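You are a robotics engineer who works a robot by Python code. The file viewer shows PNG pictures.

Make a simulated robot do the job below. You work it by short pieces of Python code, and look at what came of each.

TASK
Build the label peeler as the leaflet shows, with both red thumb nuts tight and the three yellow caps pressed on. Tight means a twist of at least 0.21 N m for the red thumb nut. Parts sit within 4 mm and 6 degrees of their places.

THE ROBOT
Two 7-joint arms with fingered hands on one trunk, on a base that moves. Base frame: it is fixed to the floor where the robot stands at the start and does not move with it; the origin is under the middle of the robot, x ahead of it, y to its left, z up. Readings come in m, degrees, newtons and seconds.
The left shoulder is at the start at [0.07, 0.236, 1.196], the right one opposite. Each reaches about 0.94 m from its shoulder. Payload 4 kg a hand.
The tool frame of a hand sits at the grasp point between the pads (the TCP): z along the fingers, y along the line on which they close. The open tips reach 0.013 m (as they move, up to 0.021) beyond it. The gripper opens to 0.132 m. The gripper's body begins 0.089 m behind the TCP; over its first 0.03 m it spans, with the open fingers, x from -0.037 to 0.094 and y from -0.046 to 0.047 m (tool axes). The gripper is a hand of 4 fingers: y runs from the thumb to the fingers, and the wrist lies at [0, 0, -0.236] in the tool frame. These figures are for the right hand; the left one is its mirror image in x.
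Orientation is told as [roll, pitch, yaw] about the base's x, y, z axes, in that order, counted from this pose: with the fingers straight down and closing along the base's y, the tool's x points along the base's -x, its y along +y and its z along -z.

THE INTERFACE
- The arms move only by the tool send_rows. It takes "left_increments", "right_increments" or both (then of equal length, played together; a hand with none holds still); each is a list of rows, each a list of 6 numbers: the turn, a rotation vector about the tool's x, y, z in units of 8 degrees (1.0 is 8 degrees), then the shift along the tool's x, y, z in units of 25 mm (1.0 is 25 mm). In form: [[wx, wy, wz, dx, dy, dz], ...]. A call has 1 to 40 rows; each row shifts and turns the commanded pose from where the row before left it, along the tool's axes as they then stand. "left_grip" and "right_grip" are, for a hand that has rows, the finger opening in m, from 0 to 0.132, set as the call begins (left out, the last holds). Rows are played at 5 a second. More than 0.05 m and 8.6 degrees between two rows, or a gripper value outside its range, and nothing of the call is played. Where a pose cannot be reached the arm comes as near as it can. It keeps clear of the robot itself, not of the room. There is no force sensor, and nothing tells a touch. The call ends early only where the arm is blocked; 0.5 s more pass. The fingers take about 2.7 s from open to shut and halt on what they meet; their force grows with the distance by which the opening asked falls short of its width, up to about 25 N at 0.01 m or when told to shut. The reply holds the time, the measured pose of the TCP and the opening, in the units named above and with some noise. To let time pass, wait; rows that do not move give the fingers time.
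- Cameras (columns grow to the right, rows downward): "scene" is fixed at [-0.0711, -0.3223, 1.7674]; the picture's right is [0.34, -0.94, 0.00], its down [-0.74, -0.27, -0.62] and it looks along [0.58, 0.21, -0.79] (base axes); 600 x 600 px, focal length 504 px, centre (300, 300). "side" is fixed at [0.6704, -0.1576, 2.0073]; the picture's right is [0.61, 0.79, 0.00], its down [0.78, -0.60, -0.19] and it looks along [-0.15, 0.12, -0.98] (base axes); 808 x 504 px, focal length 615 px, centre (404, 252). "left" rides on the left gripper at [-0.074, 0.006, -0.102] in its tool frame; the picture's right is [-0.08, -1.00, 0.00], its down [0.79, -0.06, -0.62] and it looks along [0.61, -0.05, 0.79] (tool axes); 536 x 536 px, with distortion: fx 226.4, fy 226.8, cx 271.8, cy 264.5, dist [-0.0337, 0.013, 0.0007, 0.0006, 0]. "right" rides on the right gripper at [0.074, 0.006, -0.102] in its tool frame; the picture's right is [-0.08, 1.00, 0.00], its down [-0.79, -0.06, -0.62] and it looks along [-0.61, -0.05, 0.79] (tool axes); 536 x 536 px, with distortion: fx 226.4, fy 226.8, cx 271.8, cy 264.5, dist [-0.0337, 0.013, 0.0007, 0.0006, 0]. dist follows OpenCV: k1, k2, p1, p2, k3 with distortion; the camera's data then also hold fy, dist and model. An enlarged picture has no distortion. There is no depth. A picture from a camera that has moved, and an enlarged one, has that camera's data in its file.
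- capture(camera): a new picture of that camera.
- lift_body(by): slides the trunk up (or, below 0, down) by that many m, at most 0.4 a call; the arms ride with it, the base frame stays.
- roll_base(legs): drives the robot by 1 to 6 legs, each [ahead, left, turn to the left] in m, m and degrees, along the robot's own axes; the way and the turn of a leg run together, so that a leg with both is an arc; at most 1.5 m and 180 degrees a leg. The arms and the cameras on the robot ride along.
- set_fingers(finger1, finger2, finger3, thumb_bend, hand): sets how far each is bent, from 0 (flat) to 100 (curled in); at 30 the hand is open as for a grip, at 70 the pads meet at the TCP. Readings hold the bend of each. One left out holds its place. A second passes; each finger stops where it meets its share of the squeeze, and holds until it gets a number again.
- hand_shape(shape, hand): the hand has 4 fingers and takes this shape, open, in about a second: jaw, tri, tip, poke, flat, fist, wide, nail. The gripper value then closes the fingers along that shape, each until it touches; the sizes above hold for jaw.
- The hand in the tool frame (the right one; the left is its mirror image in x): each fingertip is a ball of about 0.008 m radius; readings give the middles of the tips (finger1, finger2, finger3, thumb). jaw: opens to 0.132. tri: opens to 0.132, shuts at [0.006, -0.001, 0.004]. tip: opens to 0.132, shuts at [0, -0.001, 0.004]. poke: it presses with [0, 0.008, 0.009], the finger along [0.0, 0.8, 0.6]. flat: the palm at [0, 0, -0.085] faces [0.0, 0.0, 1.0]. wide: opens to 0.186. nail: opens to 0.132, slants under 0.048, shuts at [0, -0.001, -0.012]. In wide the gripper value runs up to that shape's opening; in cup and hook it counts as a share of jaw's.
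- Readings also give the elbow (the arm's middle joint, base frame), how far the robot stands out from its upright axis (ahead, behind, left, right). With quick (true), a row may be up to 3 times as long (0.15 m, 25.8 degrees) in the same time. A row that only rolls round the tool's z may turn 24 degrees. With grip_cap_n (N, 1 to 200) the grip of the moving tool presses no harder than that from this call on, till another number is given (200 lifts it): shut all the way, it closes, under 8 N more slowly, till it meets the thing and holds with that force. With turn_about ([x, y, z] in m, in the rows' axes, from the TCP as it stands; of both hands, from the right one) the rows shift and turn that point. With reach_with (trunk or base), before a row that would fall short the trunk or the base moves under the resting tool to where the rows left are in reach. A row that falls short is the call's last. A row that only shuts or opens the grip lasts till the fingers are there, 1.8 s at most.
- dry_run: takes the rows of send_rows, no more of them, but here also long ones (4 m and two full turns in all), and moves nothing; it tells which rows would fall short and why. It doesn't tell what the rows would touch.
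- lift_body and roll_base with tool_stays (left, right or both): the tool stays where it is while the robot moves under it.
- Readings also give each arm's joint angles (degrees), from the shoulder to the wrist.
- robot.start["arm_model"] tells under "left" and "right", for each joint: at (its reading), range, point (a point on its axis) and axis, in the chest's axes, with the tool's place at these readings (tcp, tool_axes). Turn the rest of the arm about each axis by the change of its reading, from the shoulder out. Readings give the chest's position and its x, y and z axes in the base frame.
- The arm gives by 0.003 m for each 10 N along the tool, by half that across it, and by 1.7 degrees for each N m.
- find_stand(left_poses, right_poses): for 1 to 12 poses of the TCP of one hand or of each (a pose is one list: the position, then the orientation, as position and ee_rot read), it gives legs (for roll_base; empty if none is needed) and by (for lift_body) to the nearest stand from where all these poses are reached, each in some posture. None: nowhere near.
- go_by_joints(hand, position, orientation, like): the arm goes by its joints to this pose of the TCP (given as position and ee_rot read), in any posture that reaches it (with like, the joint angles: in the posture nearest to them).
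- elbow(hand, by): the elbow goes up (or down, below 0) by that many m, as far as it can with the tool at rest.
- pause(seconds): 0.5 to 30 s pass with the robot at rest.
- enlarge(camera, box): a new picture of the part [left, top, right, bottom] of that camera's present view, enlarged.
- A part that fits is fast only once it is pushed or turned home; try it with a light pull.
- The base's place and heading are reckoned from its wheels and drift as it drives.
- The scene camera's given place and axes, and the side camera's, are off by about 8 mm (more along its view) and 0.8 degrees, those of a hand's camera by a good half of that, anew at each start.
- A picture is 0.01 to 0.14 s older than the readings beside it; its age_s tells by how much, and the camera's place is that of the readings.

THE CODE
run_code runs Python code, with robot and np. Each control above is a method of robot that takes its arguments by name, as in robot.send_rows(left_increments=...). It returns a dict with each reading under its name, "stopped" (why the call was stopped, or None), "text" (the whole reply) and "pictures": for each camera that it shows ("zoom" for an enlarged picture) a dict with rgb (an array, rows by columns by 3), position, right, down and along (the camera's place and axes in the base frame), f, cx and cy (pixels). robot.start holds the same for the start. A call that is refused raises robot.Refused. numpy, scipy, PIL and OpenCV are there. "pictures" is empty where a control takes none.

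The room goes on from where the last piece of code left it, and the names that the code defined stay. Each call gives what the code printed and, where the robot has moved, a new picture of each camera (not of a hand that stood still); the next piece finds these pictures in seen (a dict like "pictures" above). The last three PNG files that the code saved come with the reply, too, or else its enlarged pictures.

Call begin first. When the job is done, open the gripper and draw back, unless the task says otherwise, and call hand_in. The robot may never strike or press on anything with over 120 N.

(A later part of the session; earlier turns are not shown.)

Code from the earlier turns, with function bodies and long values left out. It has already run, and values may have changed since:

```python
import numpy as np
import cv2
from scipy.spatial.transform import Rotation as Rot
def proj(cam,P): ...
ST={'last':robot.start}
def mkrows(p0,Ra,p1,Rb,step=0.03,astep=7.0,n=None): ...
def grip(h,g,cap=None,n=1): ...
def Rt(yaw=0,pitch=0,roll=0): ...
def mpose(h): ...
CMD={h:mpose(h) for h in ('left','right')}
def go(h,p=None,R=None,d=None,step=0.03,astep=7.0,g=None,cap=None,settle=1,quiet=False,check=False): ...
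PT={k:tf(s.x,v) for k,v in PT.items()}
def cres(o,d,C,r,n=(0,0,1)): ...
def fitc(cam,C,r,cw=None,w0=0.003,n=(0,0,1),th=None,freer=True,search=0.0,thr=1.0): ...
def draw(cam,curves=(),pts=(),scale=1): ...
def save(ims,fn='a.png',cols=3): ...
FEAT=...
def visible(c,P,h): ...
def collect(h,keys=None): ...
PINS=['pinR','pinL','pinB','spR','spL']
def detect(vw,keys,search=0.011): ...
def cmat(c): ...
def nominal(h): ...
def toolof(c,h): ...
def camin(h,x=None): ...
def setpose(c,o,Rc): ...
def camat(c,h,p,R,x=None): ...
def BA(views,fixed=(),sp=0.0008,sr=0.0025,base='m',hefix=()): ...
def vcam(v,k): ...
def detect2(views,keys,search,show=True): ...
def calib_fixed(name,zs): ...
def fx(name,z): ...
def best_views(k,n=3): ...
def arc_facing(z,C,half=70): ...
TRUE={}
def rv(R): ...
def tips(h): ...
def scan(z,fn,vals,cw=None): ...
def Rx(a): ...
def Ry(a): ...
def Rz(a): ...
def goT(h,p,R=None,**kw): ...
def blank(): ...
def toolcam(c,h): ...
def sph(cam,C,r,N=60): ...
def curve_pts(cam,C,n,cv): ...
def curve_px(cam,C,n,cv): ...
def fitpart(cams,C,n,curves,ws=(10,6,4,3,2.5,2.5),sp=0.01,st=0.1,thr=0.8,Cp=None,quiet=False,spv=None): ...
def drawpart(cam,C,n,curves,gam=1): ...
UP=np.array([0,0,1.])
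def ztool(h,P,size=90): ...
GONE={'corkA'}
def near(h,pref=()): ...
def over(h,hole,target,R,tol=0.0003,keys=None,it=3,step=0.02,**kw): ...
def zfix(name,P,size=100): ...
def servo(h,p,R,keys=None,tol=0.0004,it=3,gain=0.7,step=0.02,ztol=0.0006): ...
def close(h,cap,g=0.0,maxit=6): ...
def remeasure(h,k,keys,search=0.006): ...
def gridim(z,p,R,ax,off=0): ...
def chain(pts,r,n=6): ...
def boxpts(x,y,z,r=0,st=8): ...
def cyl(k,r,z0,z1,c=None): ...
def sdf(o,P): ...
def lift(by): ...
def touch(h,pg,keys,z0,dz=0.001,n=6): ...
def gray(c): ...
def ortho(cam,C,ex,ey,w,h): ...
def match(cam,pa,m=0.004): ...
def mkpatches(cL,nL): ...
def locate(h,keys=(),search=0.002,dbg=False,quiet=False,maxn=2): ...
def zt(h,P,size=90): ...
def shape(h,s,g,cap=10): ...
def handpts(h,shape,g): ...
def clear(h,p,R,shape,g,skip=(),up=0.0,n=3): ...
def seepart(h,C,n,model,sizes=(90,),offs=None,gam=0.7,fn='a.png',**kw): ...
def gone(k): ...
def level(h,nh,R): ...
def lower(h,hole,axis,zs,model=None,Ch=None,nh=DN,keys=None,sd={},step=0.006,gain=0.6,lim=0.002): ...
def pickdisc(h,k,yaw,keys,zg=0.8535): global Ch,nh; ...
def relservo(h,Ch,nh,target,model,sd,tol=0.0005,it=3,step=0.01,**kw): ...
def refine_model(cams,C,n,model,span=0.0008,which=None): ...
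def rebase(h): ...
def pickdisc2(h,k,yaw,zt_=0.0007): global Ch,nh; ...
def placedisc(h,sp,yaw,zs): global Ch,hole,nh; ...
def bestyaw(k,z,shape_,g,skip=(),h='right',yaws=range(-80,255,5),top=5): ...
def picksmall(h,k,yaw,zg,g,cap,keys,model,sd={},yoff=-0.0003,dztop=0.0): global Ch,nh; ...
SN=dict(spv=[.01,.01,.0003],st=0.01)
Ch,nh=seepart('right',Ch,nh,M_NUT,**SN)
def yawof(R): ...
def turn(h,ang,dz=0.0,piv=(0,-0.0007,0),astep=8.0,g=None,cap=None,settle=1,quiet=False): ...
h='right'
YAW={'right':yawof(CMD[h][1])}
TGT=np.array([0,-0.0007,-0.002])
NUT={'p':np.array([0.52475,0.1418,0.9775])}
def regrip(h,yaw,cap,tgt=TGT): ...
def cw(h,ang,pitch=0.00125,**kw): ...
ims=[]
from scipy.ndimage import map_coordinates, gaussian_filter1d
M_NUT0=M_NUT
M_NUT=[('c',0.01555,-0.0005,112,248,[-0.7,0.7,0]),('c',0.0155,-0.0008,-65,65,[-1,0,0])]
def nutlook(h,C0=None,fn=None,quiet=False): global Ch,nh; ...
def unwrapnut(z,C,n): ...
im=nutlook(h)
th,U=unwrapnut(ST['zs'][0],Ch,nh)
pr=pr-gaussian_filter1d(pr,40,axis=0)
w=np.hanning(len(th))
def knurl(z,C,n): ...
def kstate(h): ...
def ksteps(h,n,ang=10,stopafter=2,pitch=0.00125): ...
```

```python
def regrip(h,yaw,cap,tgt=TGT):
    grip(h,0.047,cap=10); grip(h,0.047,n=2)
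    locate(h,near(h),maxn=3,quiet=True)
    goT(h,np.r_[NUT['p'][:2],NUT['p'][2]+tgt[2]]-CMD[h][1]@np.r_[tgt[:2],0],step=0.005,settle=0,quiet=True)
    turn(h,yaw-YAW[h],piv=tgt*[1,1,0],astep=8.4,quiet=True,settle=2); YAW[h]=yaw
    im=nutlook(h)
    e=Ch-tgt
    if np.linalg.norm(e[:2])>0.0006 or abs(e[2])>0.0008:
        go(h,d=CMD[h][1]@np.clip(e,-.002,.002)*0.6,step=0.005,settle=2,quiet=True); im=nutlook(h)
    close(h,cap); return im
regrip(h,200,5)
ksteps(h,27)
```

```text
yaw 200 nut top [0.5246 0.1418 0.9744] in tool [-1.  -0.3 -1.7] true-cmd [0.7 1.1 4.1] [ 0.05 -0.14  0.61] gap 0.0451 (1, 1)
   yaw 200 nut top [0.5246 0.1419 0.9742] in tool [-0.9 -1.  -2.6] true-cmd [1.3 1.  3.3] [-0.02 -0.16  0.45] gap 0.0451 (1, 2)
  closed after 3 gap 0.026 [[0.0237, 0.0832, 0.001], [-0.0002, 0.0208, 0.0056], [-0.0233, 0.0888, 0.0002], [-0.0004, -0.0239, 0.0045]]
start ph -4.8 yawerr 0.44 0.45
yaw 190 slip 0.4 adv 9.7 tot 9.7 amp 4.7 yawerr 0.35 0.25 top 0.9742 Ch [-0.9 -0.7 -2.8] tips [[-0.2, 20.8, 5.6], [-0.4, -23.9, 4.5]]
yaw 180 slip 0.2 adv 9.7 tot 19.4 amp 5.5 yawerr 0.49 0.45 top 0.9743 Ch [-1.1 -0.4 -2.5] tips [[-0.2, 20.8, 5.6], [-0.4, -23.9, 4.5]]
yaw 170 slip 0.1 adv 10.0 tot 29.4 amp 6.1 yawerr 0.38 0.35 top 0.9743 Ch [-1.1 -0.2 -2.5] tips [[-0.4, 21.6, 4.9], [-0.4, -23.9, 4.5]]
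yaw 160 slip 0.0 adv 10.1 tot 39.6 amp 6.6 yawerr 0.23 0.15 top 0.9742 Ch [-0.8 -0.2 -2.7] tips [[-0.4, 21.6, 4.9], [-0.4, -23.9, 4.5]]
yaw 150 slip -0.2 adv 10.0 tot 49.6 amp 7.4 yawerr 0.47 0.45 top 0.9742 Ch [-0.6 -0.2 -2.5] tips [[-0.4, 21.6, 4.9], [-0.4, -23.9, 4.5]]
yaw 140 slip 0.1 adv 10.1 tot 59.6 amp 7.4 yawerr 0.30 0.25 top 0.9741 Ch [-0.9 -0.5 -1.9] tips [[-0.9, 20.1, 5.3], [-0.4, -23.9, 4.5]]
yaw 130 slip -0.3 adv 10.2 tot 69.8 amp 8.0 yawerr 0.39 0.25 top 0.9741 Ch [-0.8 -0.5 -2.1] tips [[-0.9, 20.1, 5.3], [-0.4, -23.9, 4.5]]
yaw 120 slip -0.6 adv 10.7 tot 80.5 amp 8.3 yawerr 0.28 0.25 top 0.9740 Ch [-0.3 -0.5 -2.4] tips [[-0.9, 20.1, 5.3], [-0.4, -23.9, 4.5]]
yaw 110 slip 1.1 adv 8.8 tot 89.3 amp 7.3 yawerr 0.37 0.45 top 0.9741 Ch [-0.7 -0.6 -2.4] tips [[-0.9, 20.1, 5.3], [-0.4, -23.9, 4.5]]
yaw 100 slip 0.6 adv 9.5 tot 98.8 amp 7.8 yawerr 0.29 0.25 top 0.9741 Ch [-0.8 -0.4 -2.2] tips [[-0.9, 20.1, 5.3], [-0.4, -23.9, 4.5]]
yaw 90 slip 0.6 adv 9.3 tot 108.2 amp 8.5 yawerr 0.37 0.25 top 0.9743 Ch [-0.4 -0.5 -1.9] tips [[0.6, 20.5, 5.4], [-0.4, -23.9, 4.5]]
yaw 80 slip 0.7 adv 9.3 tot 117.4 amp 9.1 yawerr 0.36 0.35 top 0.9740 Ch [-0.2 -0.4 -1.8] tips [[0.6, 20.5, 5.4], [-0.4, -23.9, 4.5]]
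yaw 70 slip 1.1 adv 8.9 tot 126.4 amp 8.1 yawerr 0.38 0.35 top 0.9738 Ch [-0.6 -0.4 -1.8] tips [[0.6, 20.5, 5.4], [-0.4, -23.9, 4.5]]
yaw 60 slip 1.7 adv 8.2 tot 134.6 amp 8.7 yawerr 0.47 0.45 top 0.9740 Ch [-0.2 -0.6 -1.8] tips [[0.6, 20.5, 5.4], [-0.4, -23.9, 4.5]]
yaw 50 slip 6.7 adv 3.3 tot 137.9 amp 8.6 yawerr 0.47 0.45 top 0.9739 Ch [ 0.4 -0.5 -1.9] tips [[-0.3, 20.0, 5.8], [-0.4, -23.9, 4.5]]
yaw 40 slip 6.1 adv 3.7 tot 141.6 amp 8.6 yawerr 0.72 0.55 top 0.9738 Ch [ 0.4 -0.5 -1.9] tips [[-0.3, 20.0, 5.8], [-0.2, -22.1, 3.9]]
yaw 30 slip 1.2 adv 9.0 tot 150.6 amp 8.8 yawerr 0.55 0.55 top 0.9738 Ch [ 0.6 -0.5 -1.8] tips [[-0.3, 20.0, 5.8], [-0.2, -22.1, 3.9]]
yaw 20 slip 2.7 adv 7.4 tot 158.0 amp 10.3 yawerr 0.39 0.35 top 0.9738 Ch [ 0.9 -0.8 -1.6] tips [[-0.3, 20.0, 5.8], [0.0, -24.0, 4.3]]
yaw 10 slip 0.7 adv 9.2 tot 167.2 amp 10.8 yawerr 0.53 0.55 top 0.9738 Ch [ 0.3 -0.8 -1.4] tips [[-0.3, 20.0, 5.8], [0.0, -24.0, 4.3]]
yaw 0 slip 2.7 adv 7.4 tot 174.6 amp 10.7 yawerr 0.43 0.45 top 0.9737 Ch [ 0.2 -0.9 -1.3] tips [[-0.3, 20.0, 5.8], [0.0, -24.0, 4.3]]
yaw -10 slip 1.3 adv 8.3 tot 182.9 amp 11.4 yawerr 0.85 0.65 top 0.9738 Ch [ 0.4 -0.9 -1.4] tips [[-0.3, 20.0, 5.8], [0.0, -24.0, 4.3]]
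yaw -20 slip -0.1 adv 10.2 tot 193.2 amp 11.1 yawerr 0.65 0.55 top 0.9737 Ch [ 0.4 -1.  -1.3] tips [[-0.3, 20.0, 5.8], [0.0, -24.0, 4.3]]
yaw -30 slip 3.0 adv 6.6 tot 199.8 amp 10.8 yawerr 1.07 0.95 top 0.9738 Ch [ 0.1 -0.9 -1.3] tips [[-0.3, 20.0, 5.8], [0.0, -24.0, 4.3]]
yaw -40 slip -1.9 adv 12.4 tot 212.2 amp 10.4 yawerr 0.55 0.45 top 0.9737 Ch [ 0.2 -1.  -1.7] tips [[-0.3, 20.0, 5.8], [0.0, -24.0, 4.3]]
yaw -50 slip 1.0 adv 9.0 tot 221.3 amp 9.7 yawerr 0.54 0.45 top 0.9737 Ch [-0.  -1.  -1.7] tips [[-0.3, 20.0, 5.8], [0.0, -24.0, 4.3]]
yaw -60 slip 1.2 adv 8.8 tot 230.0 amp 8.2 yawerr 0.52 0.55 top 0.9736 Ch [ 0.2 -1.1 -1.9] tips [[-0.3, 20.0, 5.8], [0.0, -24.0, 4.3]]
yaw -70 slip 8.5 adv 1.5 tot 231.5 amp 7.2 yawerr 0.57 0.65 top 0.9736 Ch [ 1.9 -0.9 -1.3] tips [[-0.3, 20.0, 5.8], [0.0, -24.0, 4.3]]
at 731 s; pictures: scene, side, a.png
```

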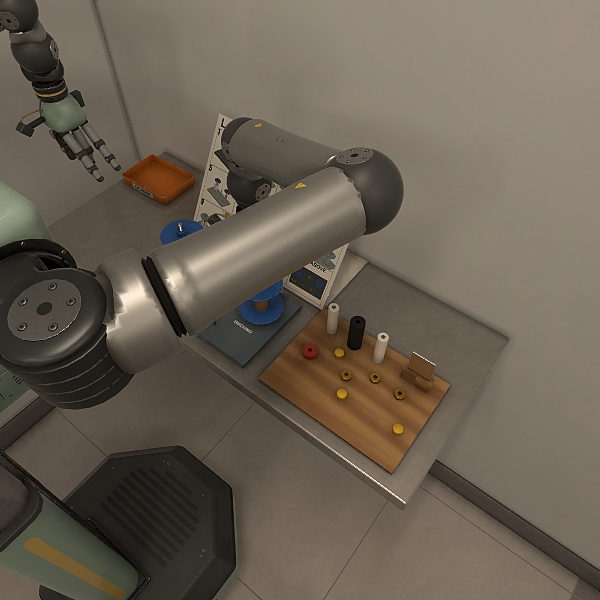

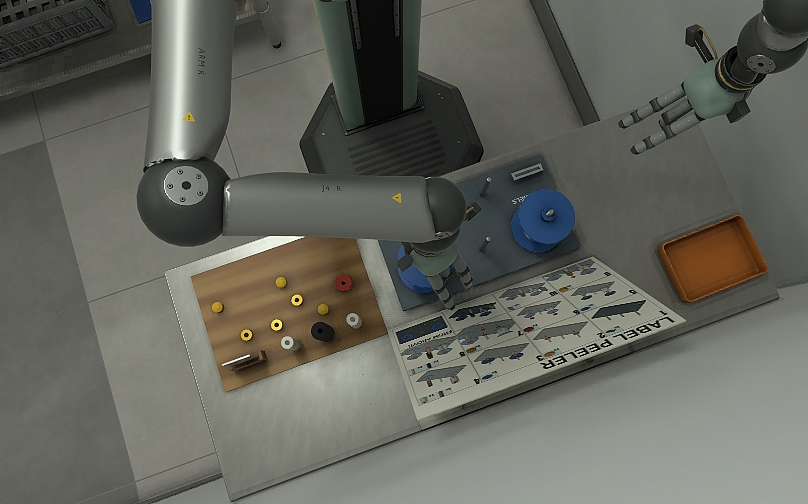

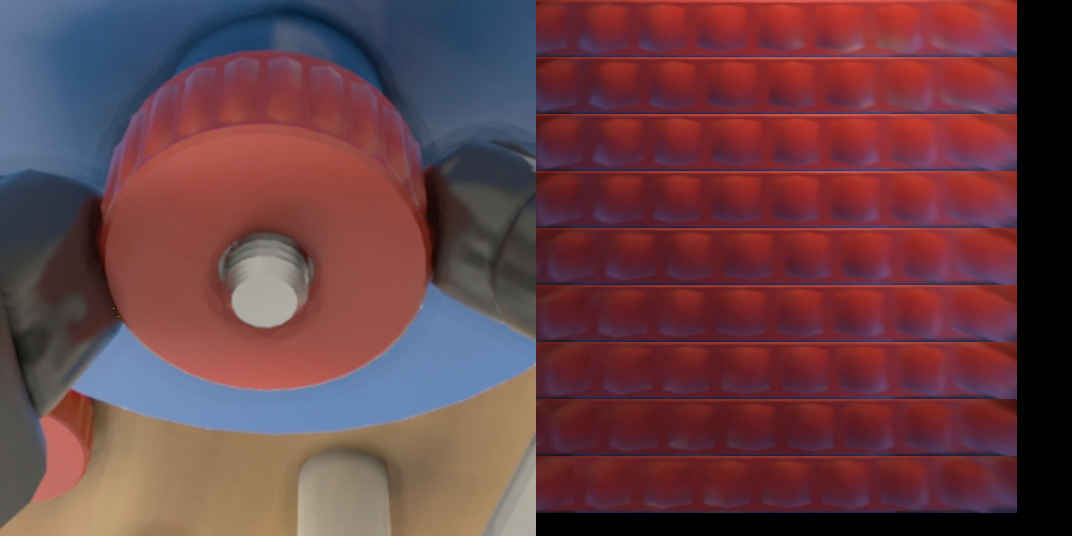

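```python
regrip(h,170,12)
ksteps(h,22,pitch=0.0008)
```

```text
yaw 170 nut top [0.5246 0.1419 0.9737] in tool [-0.5 -0.3 -2.8] true-cmd [1.3 1.5 4.4] [-0.3  -0.38  0.43] gap 0.0466 (3, 1)
   yaw 170 nut top [0.5245 0.1419 0.9736] in tool [-0.3 -1.  -2.3] true-cmd [1.3 1.  4.4] [-0.31 -0.42  0.37] gap 0.0466 (3, 2)
  closed after 4 gap 0.026 [[0.023, 0.0816, 0.003], [0.0002, 0.0198, 0.005], [-0.0235, 0.0812, 0.0024], [-0.0003, -0.0229, 0.0036]]
start ph 3.3 yawerr 0.28 0.15
yaw 160 slip 8.5 adv 0.9 tot 0.9 amp 6.5 yawerr 0.88 0.85 top 0.9736 Ch [-0.1 -0.4 -2.5] tips [[0.2, 19.8, 5.0], [-0.3, -22.9, 3.6]]
yaw 150 slip 5.6 adv 4.5 tot 5.4 amp 7.2 yawerr 0.79 0.85 top 0.9736 Ch [ 0.7 -0.5 -2.2] tips [[0.2, 19.8, 5.0], [-0.3, -22.9, 3.6]]
yaw 140 slip 1.4 adv 8.5 tot 13.9 amp 8.2 yawerr 0.94 0.95 top 0.9736 Ch [ 0.3 -0.3 -2.3] tips [[0.2, 19.8, 5.0], [-0.3, -22.9, 3.6]]
yaw 130 slip 2.1 adv 7.8 tot 21.7 amp 8.3 yawerr 1.11 1.05 top 0.9737 Ch [ 0.1 -0.3 -2.2] tips [[0.2, 19.8, 5.0], [-0.3, -22.9, 3.6]]
yaw 120 slip 2.0 adv 8.3 tot 29.9 amp 9.0 yawerr 0.90 0.85 top 0.9735 Ch [ 0.4 -0.4 -2.2] tips [[0.2, 19.8, 5.0], [-0.3, -22.9, 3.6]]
yaw 110 slip 1.2 adv 8.7 tot 38.6 amp 8.8 yawerr 0.95 0.95 top 0.9736 Ch [ 0.4 -0.5 -2.1] tips [[0.2, 19.8, 5.0], [-0.3, -22.9, 3.6]]
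yaw 100 slip 9.8 adv 0.3 tot 39.0 amp 8.9 yawerr 0.81 0.95 top 0.9737 Ch [ 3.2 -0.4 -1.9] tips [[0.0, 18.9, 5.6], [-0.3, -22.9, 3.6]]
yaw 90 slip 9.6 adv 0.4 tot 39.4 amp 10.0 yawerr 0.87 0.85 top 0.9733 Ch [ 1.8 -0.3 -2. ] tips [[0.0, 20.1, 5.3], [-0.3, -22.9, 3.6]]
at 751 s; pictures: scene, right, side, a.png
```

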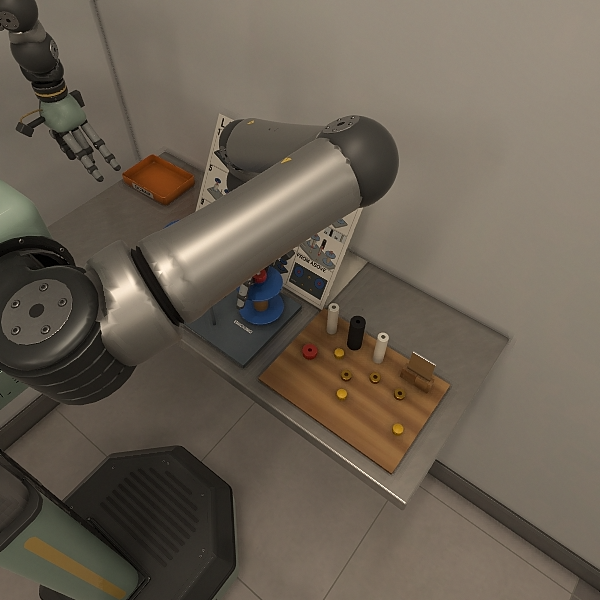

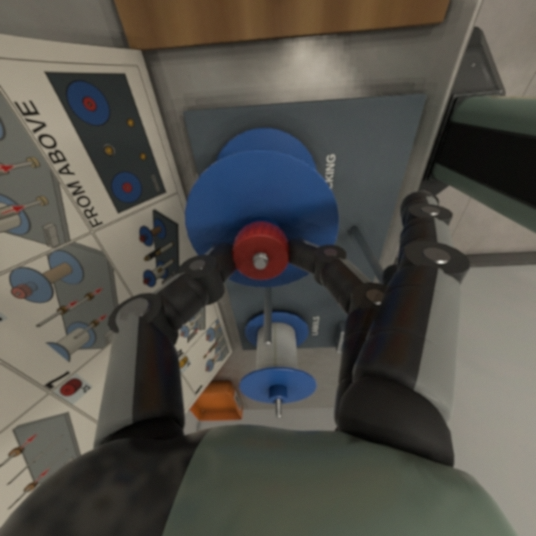

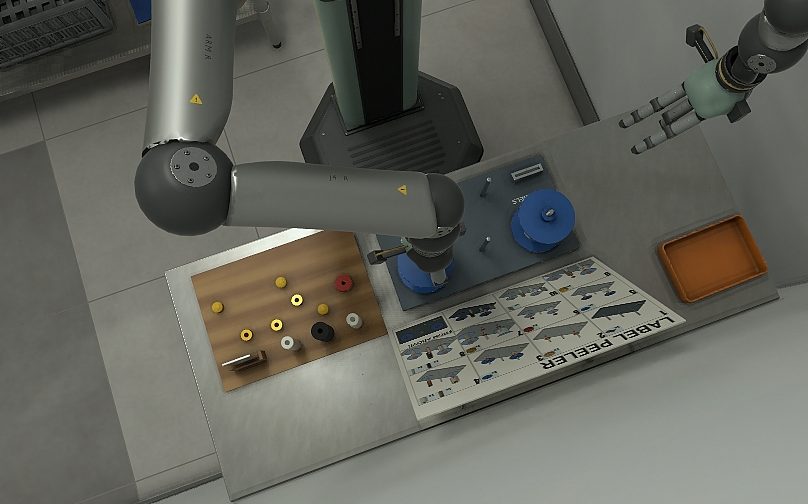

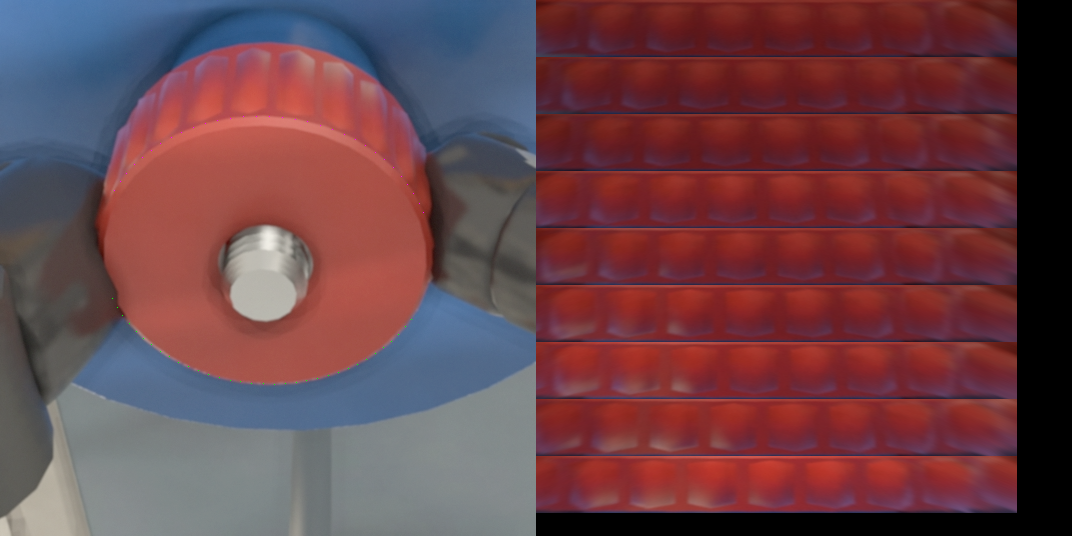

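```python
a=kstate(h); print('held',np.round(a[:4],2))
grip(h,0.047,cap=10); grip(h,0.047,n=2)
a=kstate(h); print('free',np.round(a[:4],2))
turn(h,-10,quiet=True); YAW[h]-=10
a=kstate(h); print('free cw',np.round(a[:4],2))
regrip(h,90,16)
ksteps(h,10,pitch=0.0005)
```

```text
held [-1.59  9.48  0.87  0.85]
free [-1.7   9.3   0.57  0.75]
free cw [-6.53  9.42  0.45  0.45]
   yaw 90 nut top [0.5249 0.1419 0.9733] in tool [ 0.6 -1.1 -1.5] true-cmd [1.2 2.6 5.2] [-0.11 -0.48  0.59] gap 0.0472 (17, 1)
   yaw 90 nut top [0.5248 0.142  0.9736] in tool [-0.5 -0.9 -2.5] true-cmd [1.1 1.9 4.7] [-0.17 -0.43  0.52] gap 0.0472 (17, 1)
  closed after 4 gap 0.0254 [[0.0233, 0.0878, -0.0011], [0.0001, 0.0183, 0.005], [-0.023, 0.078, 0.0037], [-0.0003, -0.0229, 0.0039]]
start ph -1.5 yawerr 0.48 0.55
yaw 80 slip 8.2 adv 1.1 tot 1.1 amp 10.0 yawerr 1.15 1.15 top 0.9737 Ch [-0.3 -1.1 -2.8] tips [[0.1, 18.3, 5.0], [-0.3, -22.9, 3.9]]
yaw 70 slip 3.9 adv 6.1 tot 7.2 amp 8.4 yawerr 1.08 1.05 top 0.9735 Ch [-0.2 -1.1 -2.7] tips [[0.1, 18.3, 5.0], [-0.3, -22.9, 3.9]]
yaw 60 slip 10.1 adv 0.2 tot 7.4 amp 8.1 yawerr 0.82 0.85 top 0.9735 Ch [-3.4 -1.3 -2.9] tips [[-0.2, 17.6, 4.5], [-0.3, -22.9, 3.9]]
yaw 50 slip 6.3 adv 3.7 tot 11.1 amp 9.0 yawerr 0.82 0.85 top 0.9736 Ch [-2.  -1.4 -2.8] tips [[0.0, 18.9, 4.9], [-0.3, -22.9, 3.9]]
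yaw 40 slip 9.4 adv 0.3 tot 11.4 amp 8.4 yawerr 1.12 1.05 top 0.9736 Ch [-0.6 -1.2 -2.6] tips [[0.0, 18.9, 4.9], [-0.3, -22.9, 3.9]]
yaw 30 slip 9.7 adv 0.2 tot 11.6 amp 8.4 yawerr 1.27 1.35 top 0.9736 Ch [-3.2 -1.1 -2.5] tips [[0.3, 17.9, 5.8], [-0.3, -22.9, 3.9]]
at 766 s; pictures: scene, right, side, a.png
```

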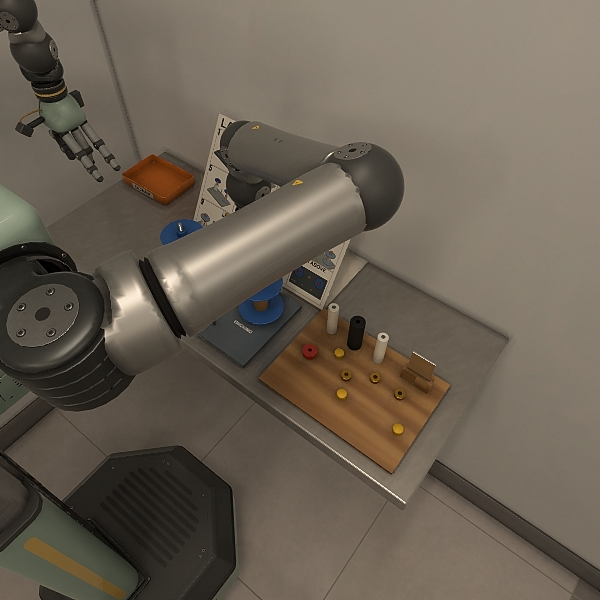

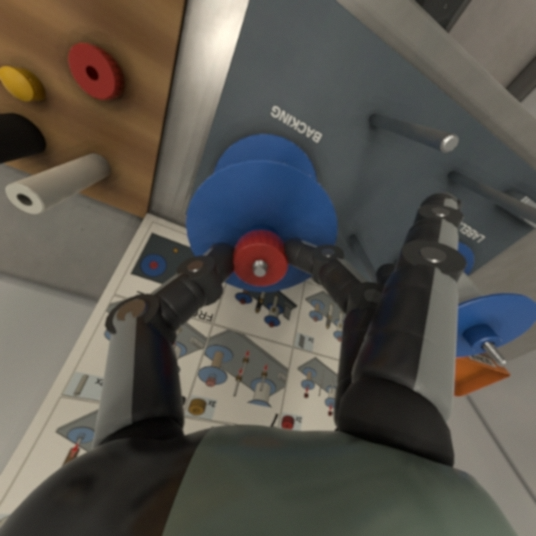

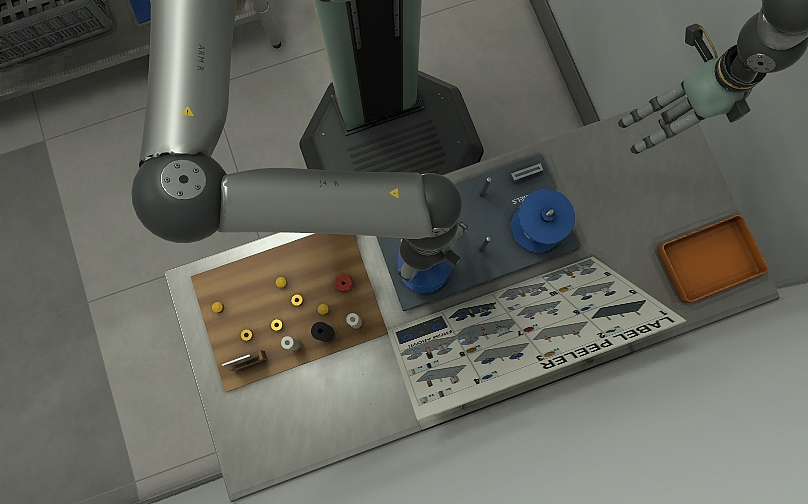

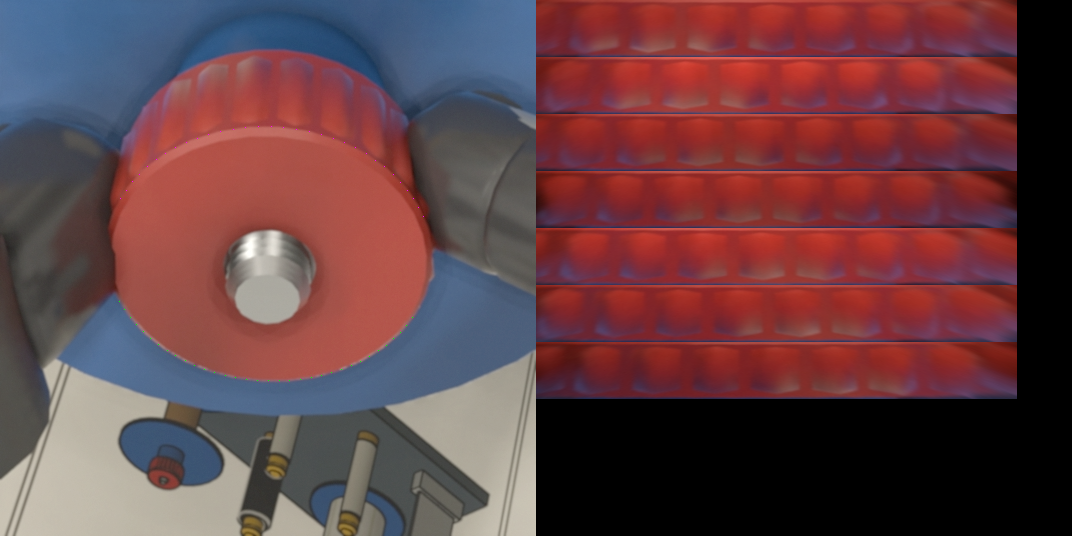

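```python
grip(h,0.047,cap=10); grip(h,0.047,n=2)
nutlook(h)
p,R=locate(h,['pinR','pinL','pinB'],maxn=3); rebase(h)
go(h,d=[0,0,0.03],step=0.01,settle=2)
p,R=locate(h,[])
for k in ['pinR','pinB','redB','whA']:
    try:
        z=zt(h,PT[k]); F=fitc(z,PT[k],FEAT[k][0],FEAT[k][1],search=0.002,freer=k not in PINS,thr=0.5); print(k,np.round((F['C']-PT[k])*1e3,2),F['frac'])
    except Exception as e: print(k,e)
cyl('redA',0.0158,0.9604,0.979,PT['spR'])
M_NUT2=M_NUT; M_NUT=M_NUT0
bestyaw('redB',0.8577,'tip',0.044)
go(h,[0.51,0.06,1.02],Rt(80),check=True)
go(h,[0.50,-0.011,1.0],Rt(125),check=True)
picksmall('right','redB',125,0.8577,0.044,4,['brA','whA','blk','brB','whB','pinR'],M_NUT,sd=SN)
```

```text
yaw 30 nut top [0.5248 0.1419 0.9735] in tool [-0.5 -1.5 -2.1] true-cmd [0.5 2.7 5.1] [-0.06 -0.38  0.66] gap 0.0473 (17, 2)
  loc 17 ['pinR'] true [0.5237 0.1429 0.9715] true-cmd [0.52 2.69 5.15] [-0.07 -0.38  0.65] sd [0.08 0.1  0.12] res 1.0
right t769.7 cmd [0.5237 0.1429 1.0015] err mm [ 0.1 -1.1  0.1] deg [-0.   0.1 -0.1] gap 0.0473 q [102, 25, -112, 108, -70, 5, 51]
  loc 20 [] true [0.524  0.1424 1.0019] true-cmd [ 0.31 -0.5   0.43] [-0.    0.02  0.03] sd [0.19 0.16 0.17] res 1.1
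pinR [ 0.04 -0.05  0.  ] 0.9583333333333334
pinB [-2.16 -1.48  0.  ] 0.19444444444444445
redB [ 0.07 -0.16  0.  ] 1.0
whA [ 0.14 -0.16  0.  ] 1.0
redB tip [(125, [('whA', 24.1), ('capB', 24.3)]), (120, [('whA', 20.1), ('blk', 30.3)]), (130, [('capB', 17.4), ('whA', 24.2)]), (115, [('whA', 15.8), ('blk', 34.3)]), (60, [('plate', 14.5), ('capA', 15.0)])]
right t771.9 cmd [0.51 0.06 1.02] err mm [ 0.  -0.9  0.6] deg [ 0.1 -0.1 -0.2] gap 0.0473 q [111, 36, -120, 116, -68, 8, -4]
right t773.9 cmd [ 0.5   -0.011  1.   ] err mm [-1.  -1.1 -0.6] deg [-0.  -0.3 -0. ] gap 0.0473 q [112, 46, -126, 118, -66, 4, -58]
right t776.4 cmd [ 0.4996 -0.0111  0.8877] err mm [ 1.7 -1.  -0.4] deg [-0.  -0.3 -0.1] gap 0.0445 q [94, 45, -122, 109, -60, -7, -64]
  loc 7 ['brA', 'whA'] true [ 0.501  -0.0111  0.8871] true-cmd [ 1.39  0.02 -0.59] [-0.13 -0.25 -0.13] sd [0.02 0.02 0.03] res 1.6
  servo err mm [ 0.27 -0.07  0.09] n (2, 1) tries 2 true-cmd [-0.6  0.1  0.5] [ 0.31  0.13 -0.17]
  loc 1 ['brA'] true [ 0.4993 -0.0106  0.858 ] true-cmd [-0.92  0.67  0.8 ] [ 0.24  0.17 -0.16] sd [0.09 0.07 0.22] res 0.4
expected [ 0.65 -0.21  1.48] [-0.0051  0.0001 -1.    ]
  part C [ 0.53 -0.26  1.62] n [-0.0103 -0.0031 -0.9999] inl [0.98, 0.97, 0.88] rms 0.55 sd [0.14 0.03 0.2 ] [0.21 0.2 ]
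  closed after 3 gap 0.0278 [[0.0228, 0.0858, 0.0], [0.0, 0.0225, 0.0046], [-0.0231, 0.0865, -0.0013], [-0.0008, -0.022, 0.0041]]
  part C [0.47 0.93 1.56] n [-0.0096 -0.0021 -1.    ] inl [0.79, 0.85, 0.78] rms 0.64 sd [0.15 0.03 0.21] [0.22 0.22]
at 783 s; pictures: scene, right, side, a.png
```

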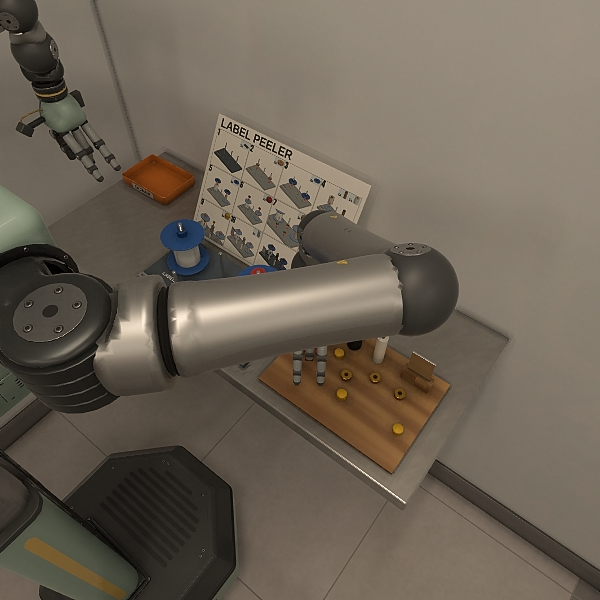

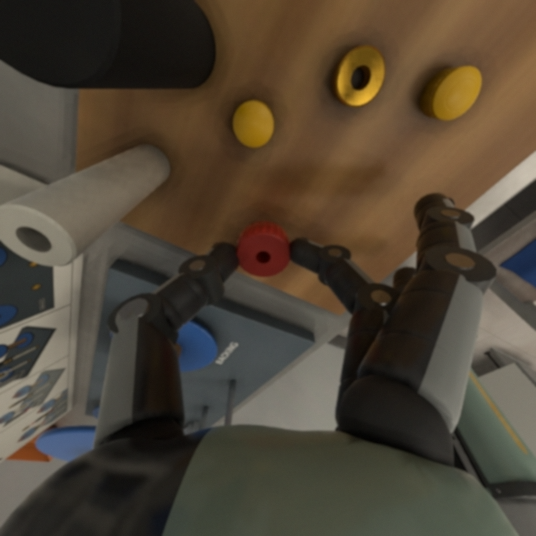

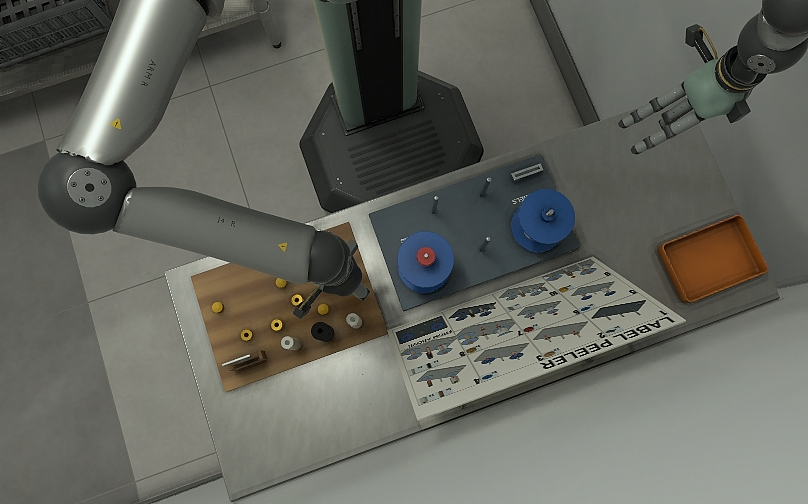

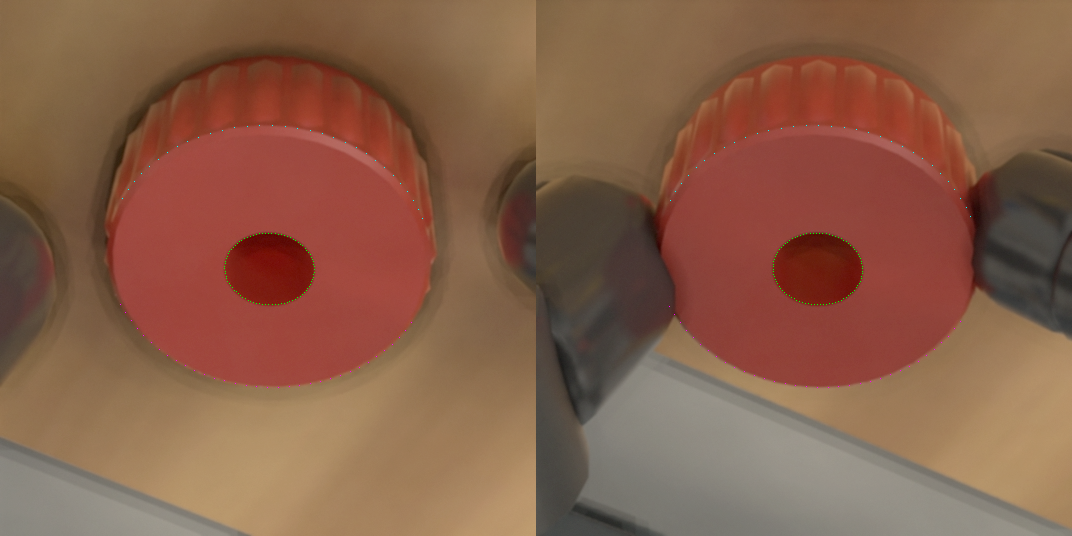

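```python
go('left',[0.47,0.61,1.10],Rt(90),check=True)
go(h,d=[0,0,0.06],step=0.015,settle=0,quiet=True)
go(h,[0.5,-0.011,1.03],step=0.02,settle=0,quiet=True)
go(h,[0.51,0.2,1.03],Rt(50),check=True,step=0.02,settle=0)
go(h,[PT['spL'][0],PT['spL'][1],1.02],Rt(20),check=True,step=0.02,settle=2)
locate(h,['spL','pinL','pinR']); rebase(h)
Ch,nh=seepart(h,Ch,nh,M_NUT,ws=(14,8,4,3,2.5),**SN)
```

```text
left t785.9 cmd [0.47 0.61 1.1 ] err mm [-1.5  1.8 -1. ] deg [-0.1 -0.2 -0.1] gap 0.0359 q [133, 68, -129, 122, -84, 14, -40]
right t791.3 cmd [0.51 0.2  1.03] err mm [-1.8 -0.2  1.2] deg [ 0.1  0.3 -0.1] gap 0.0279 q [107, 16, -110, 107, -71, 11, 39]
right t793.7 cmd [0.5282 0.3716 1.02  ] err mm [-0.2 -0.2  1.5] deg [ 0.2 -0.2  0.4] gap 0.0279 q [103, -12, -109, 76, -72, 17, 68]
  loc 23 [] true [0.528  0.3711 1.0214] true-cmd [-0.19 -0.51  1.43] [ 0.22 -0.05  0.35] sd [0.16 0.14 0.16] res 1.3
  part C [0.53 0.92 1.44] n [-0.011   0.0002 -0.9999] inl [0.92, 0.82, 0.91] rms 0.52 sd [0.14 0.03 0.2 ] [0.2  0.22]
at 794 s; pictures: scene, right, left, side, a.png
```

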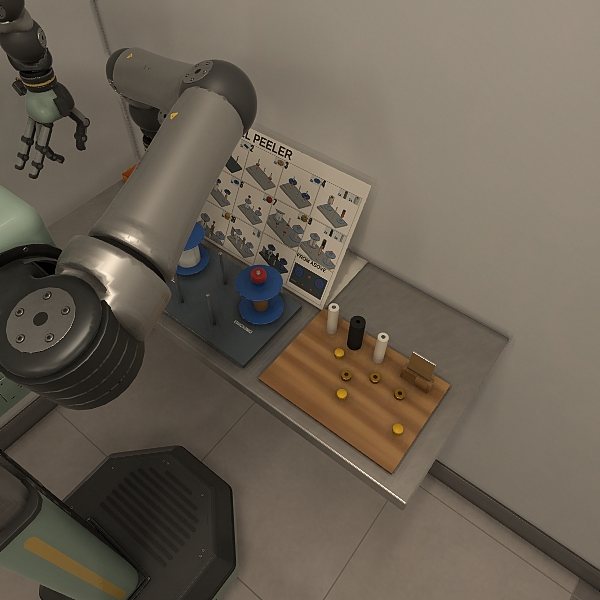

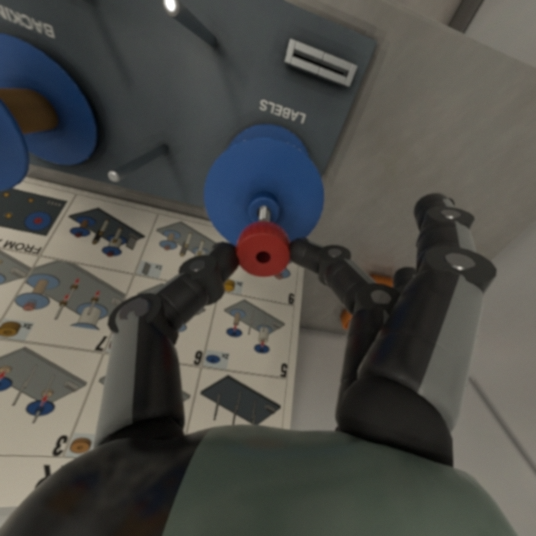

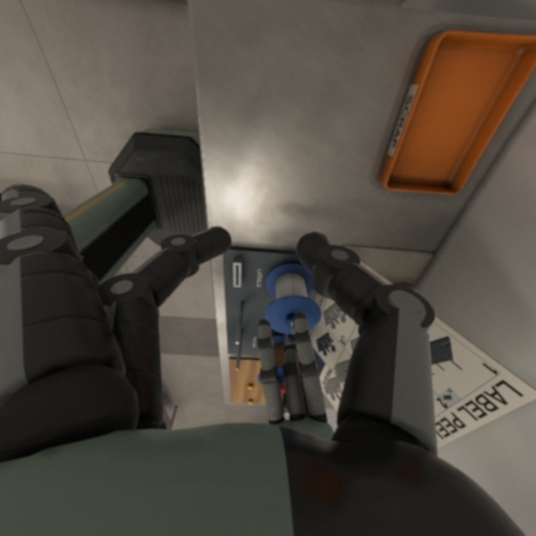

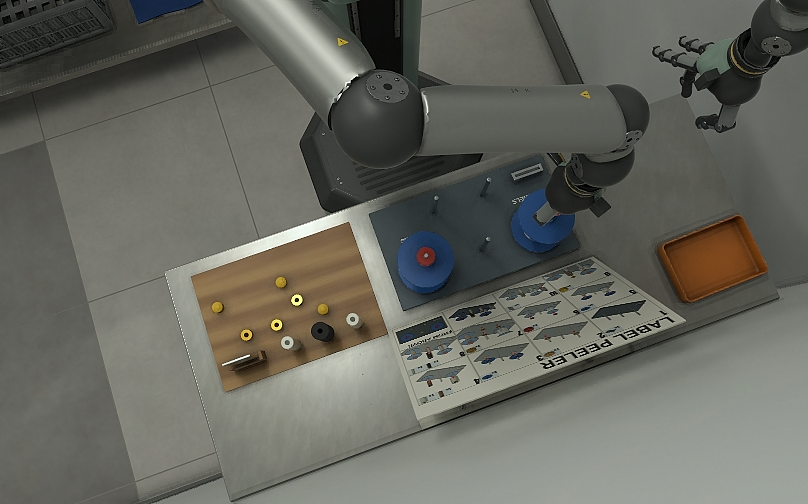

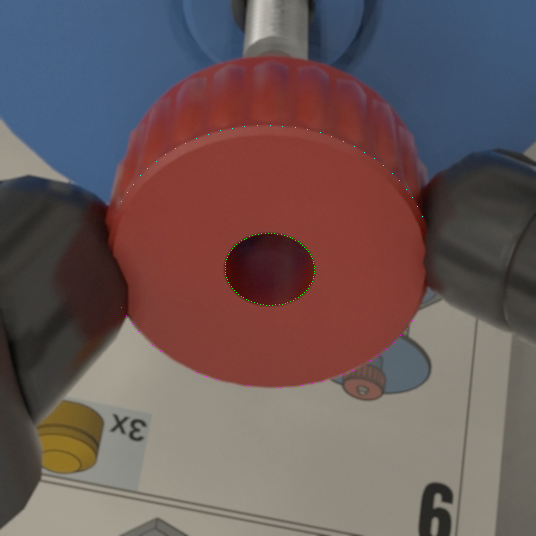

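```python
n0=nh+np.array([0.005,0,0]); n0/=np.linalg.norm(n0)
Rp=level(h,n0,Rt(20)); hole=Ch-n0*0.014
over(h,hole,np.r_[PT['spL'][:2],0.9825],Rp,keys=['pinL','pinR'],it=4)
ok=lower(h,hole,PT['spL'],[0.9785,0.976,0.972,0.968,0.9655,0.9635],M_NUT,Ch,nh,keys=['pinL','pinR'],sd=SN,step=0.003)
print(ok)
```

```text
over: err mm [-1.27  0.13  0.16] n (19, 0) true-cmd [-1.2  0.1  0.1] [ 0.02  0.43 -0.13]
  over: err mm [-0.31 -0.03  0.25] n (18, 0) true-cmd [-1.5  0.1  0.4] [ 0.04  0.35 -0.14]
  over: err mm [ 0.71 -0.24 -0.67] n (18, 0) true-cmd [-0.8 -0.2 -0.3] [ 0.05  0.41 -0.12]
  over: err mm [ 0.29 -0.13  0.39] n (18, 0) true-cmd [-0.5 -0.3  0.1] [ 0.03  0.36 -0.14]
z 0.9785 err mm [-0.54 -0.43 -0.55] n (19, 0) true-cmd [-1.1 -0.7 -0.4] gap 0.0279
  part C [0.57 0.92 1.38] n [-0.0127  0.0019 -0.9999] inl [0.84, 0.82, 0.94] rms 0.55 sd [0.13 0.03 0.18] [0.2  0.21]
z 0.9760 err mm [ 0.62 -0.23  0.04] n (19, 0) true-cmd [-0.3 -0.7 -0.4] gap 0.0279
  part C [0.47 0.92 1.45] n [-0.027   0.0002 -0.9996] inl [0.96, 0.85, 0.94] rms 0.54 sd [0.13 0.03 0.19] [0.2 0.2]
z 0.9720 err mm [-0.13 -0.27  0.26] n (21, 0) true-cmd [-0.7 -0.9 -0.1] gap 0.0279
  part C [0.59 0.93 1.33] n [-0.0113  0.0024 -0.9999] inl [1.0, 0.94, 0.97] rms 0.47 sd [0.12 0.03 0.18] [0.21 0.19]
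z 0.9680 err mm [-0.2   0.54  0.31] n (21, 0) true-cmd [-0.8 -0.2  0.2] gap 0.0279
  part C [0.56 0.93 1.33] n [-0.0075  0.003  -1.    ] inl [1.0, 0.94, 0.97] rms 0.46 sd [0.13 0.03 0.18] [0.2 0.2]
z 0.9655 err mm [ 0.04  0.36 -0.11] n (21, 0) true-cmd [-0.7 -0.1  0.1] gap 0.0274
  part C [0.96 0.56 1.46] n [-0.0103  0.0024 -0.9999] inl [1.0, 0.94, 0.97] rms 0.41 sd [0.12 0.02 0.18] [0.2 0.2]
z 0.9635 err mm [-0.2   0.25  1.42] n (21, 0) true-cmd [-0.9 -0.   1.5] gap 0.0274
  part C [0.52 0.55 1.26] n [-0.0069  0.0032 -1.    ] inl [1.0, 0.94, 0.94] rms 0.40 sd [0.13 0.03 0.18] [0.2  0.19]
True
at 801 s; pictures: scene, right, side, a.png
```

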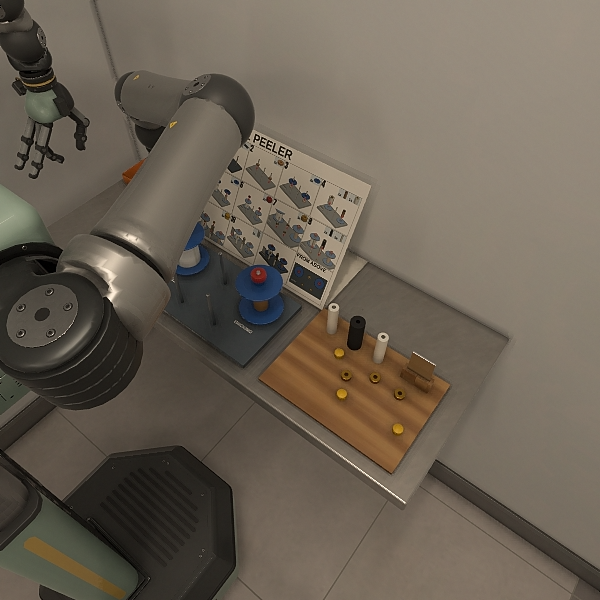

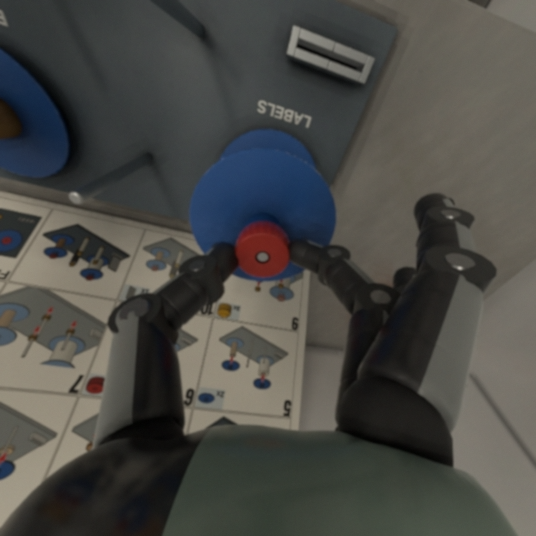

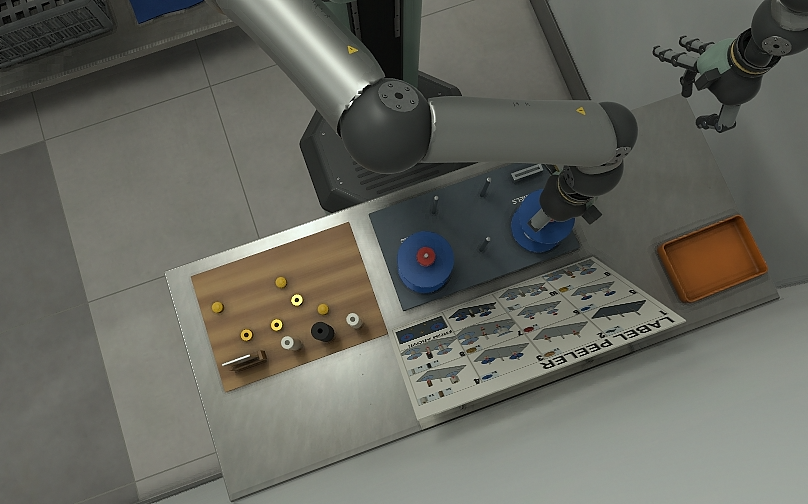

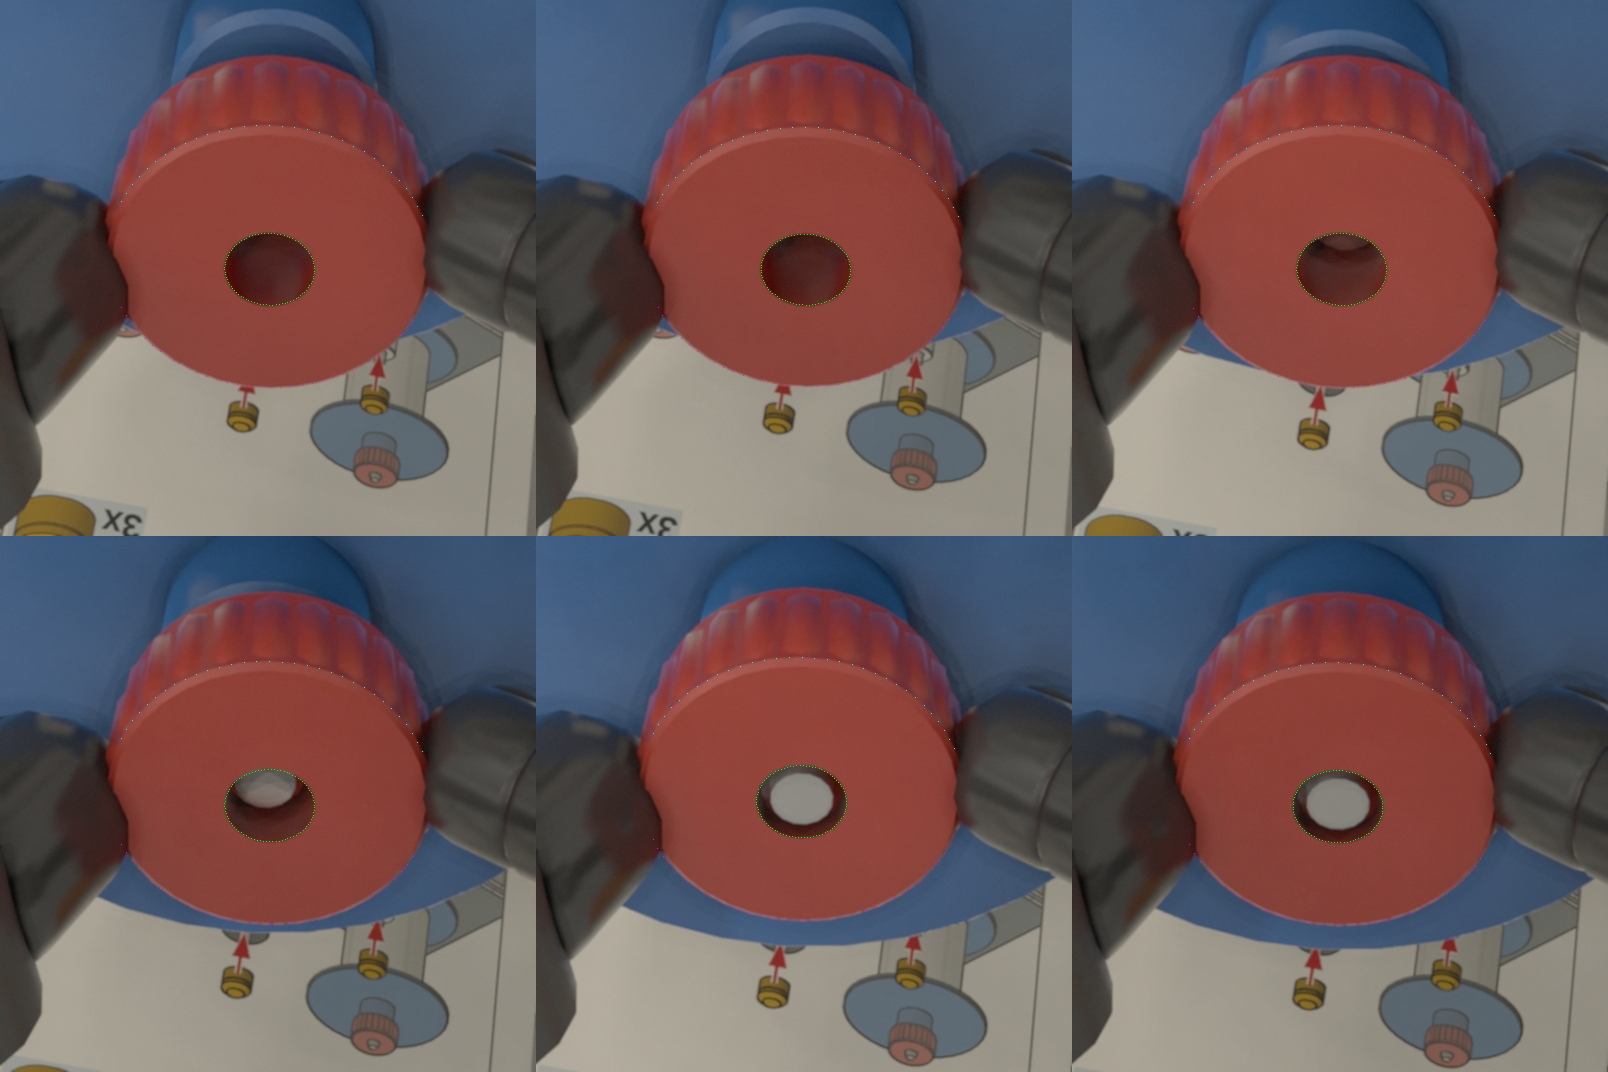

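```python
GONE.add('spL'); M_NUT=M_NUT2
NUT={'p':np.array([PT['spL'][0],PT['spL'][1],0.9789])}; YAW[h]=yawof(CMD[h][1])
ims=[nutlook(h)]
for i in range(2):
    cw(h,45,piv=(0.0005,0.0005,0)); ims.append(nutlook(h))
print(np.round(ST['last']['right_joint angles']))
rows=mkrows(CMD[h][0],CMD[h][1],CMD[h][0],Rz(155)@CMD[h][1] if False else Rot.from_rotvec([0,0,np.radians(155)]).as_matrix()@CMD[h][1],astep=8)
print(robot.dry_run(right_increments=rows*2)['text'][:600])
print([ (y,clear(h,np.r_[PT['spL'][:2],0.972],Rt(y),'tip',0.046,skip=('redA','spL'),n=2)) for y in range(-80,250,60)])
save(ims)
```

```text
yaw 20 nut top [0.5283 0.3716 0.9788] in tool [0.4 0.5 1.4] true-cmd [-0.9  0.1  1.4] [ 0.02  0.31 -0.17] gap 0.0274 (21, 1)
   yaw -25 nut top [0.5282 0.3715 0.9787] in tool [0.7 0.9 0.8] true-cmd [-1.  -0.3  0.8] [-0.11  0.13 -0.34] gap 0.0277 (18, 2)
   yaw -70 nut top [0.5283 0.3715 0.9785] in tool [0.5 1.  0.7] true-cmd [-1.3 -0.   0.7] [-0.13  0.51 -0.07] gap 0.028 (15, 1)
[  95.  -13. -106.   71.  -75.   10.  154.]
every row is in reach
right fingertips at the last pose, as now bent (base frame): [[0.69, 0.142, 0.98], [0.63, 0.174, 0.974], [0.656, 0.111, 0.98], [0.601, 0.207, 0.976]]
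[(-80, [('uL', 11.5), ('uLf', 12.9)]), (-20, [('uL', 11.5), ('uLf', 12.9)]), (40, [('uL', 11.5), ('uLf', 12.9)]), (100, [('uL', 11.5), ('uLf', 12.9)]), (160, [('uL', 11.5), ('uLf', 12.9)]), (220, [('uL', 11.5), ('uLf', 12.9)])]
at 804 s; pictures: scene, right, side, a.png
```

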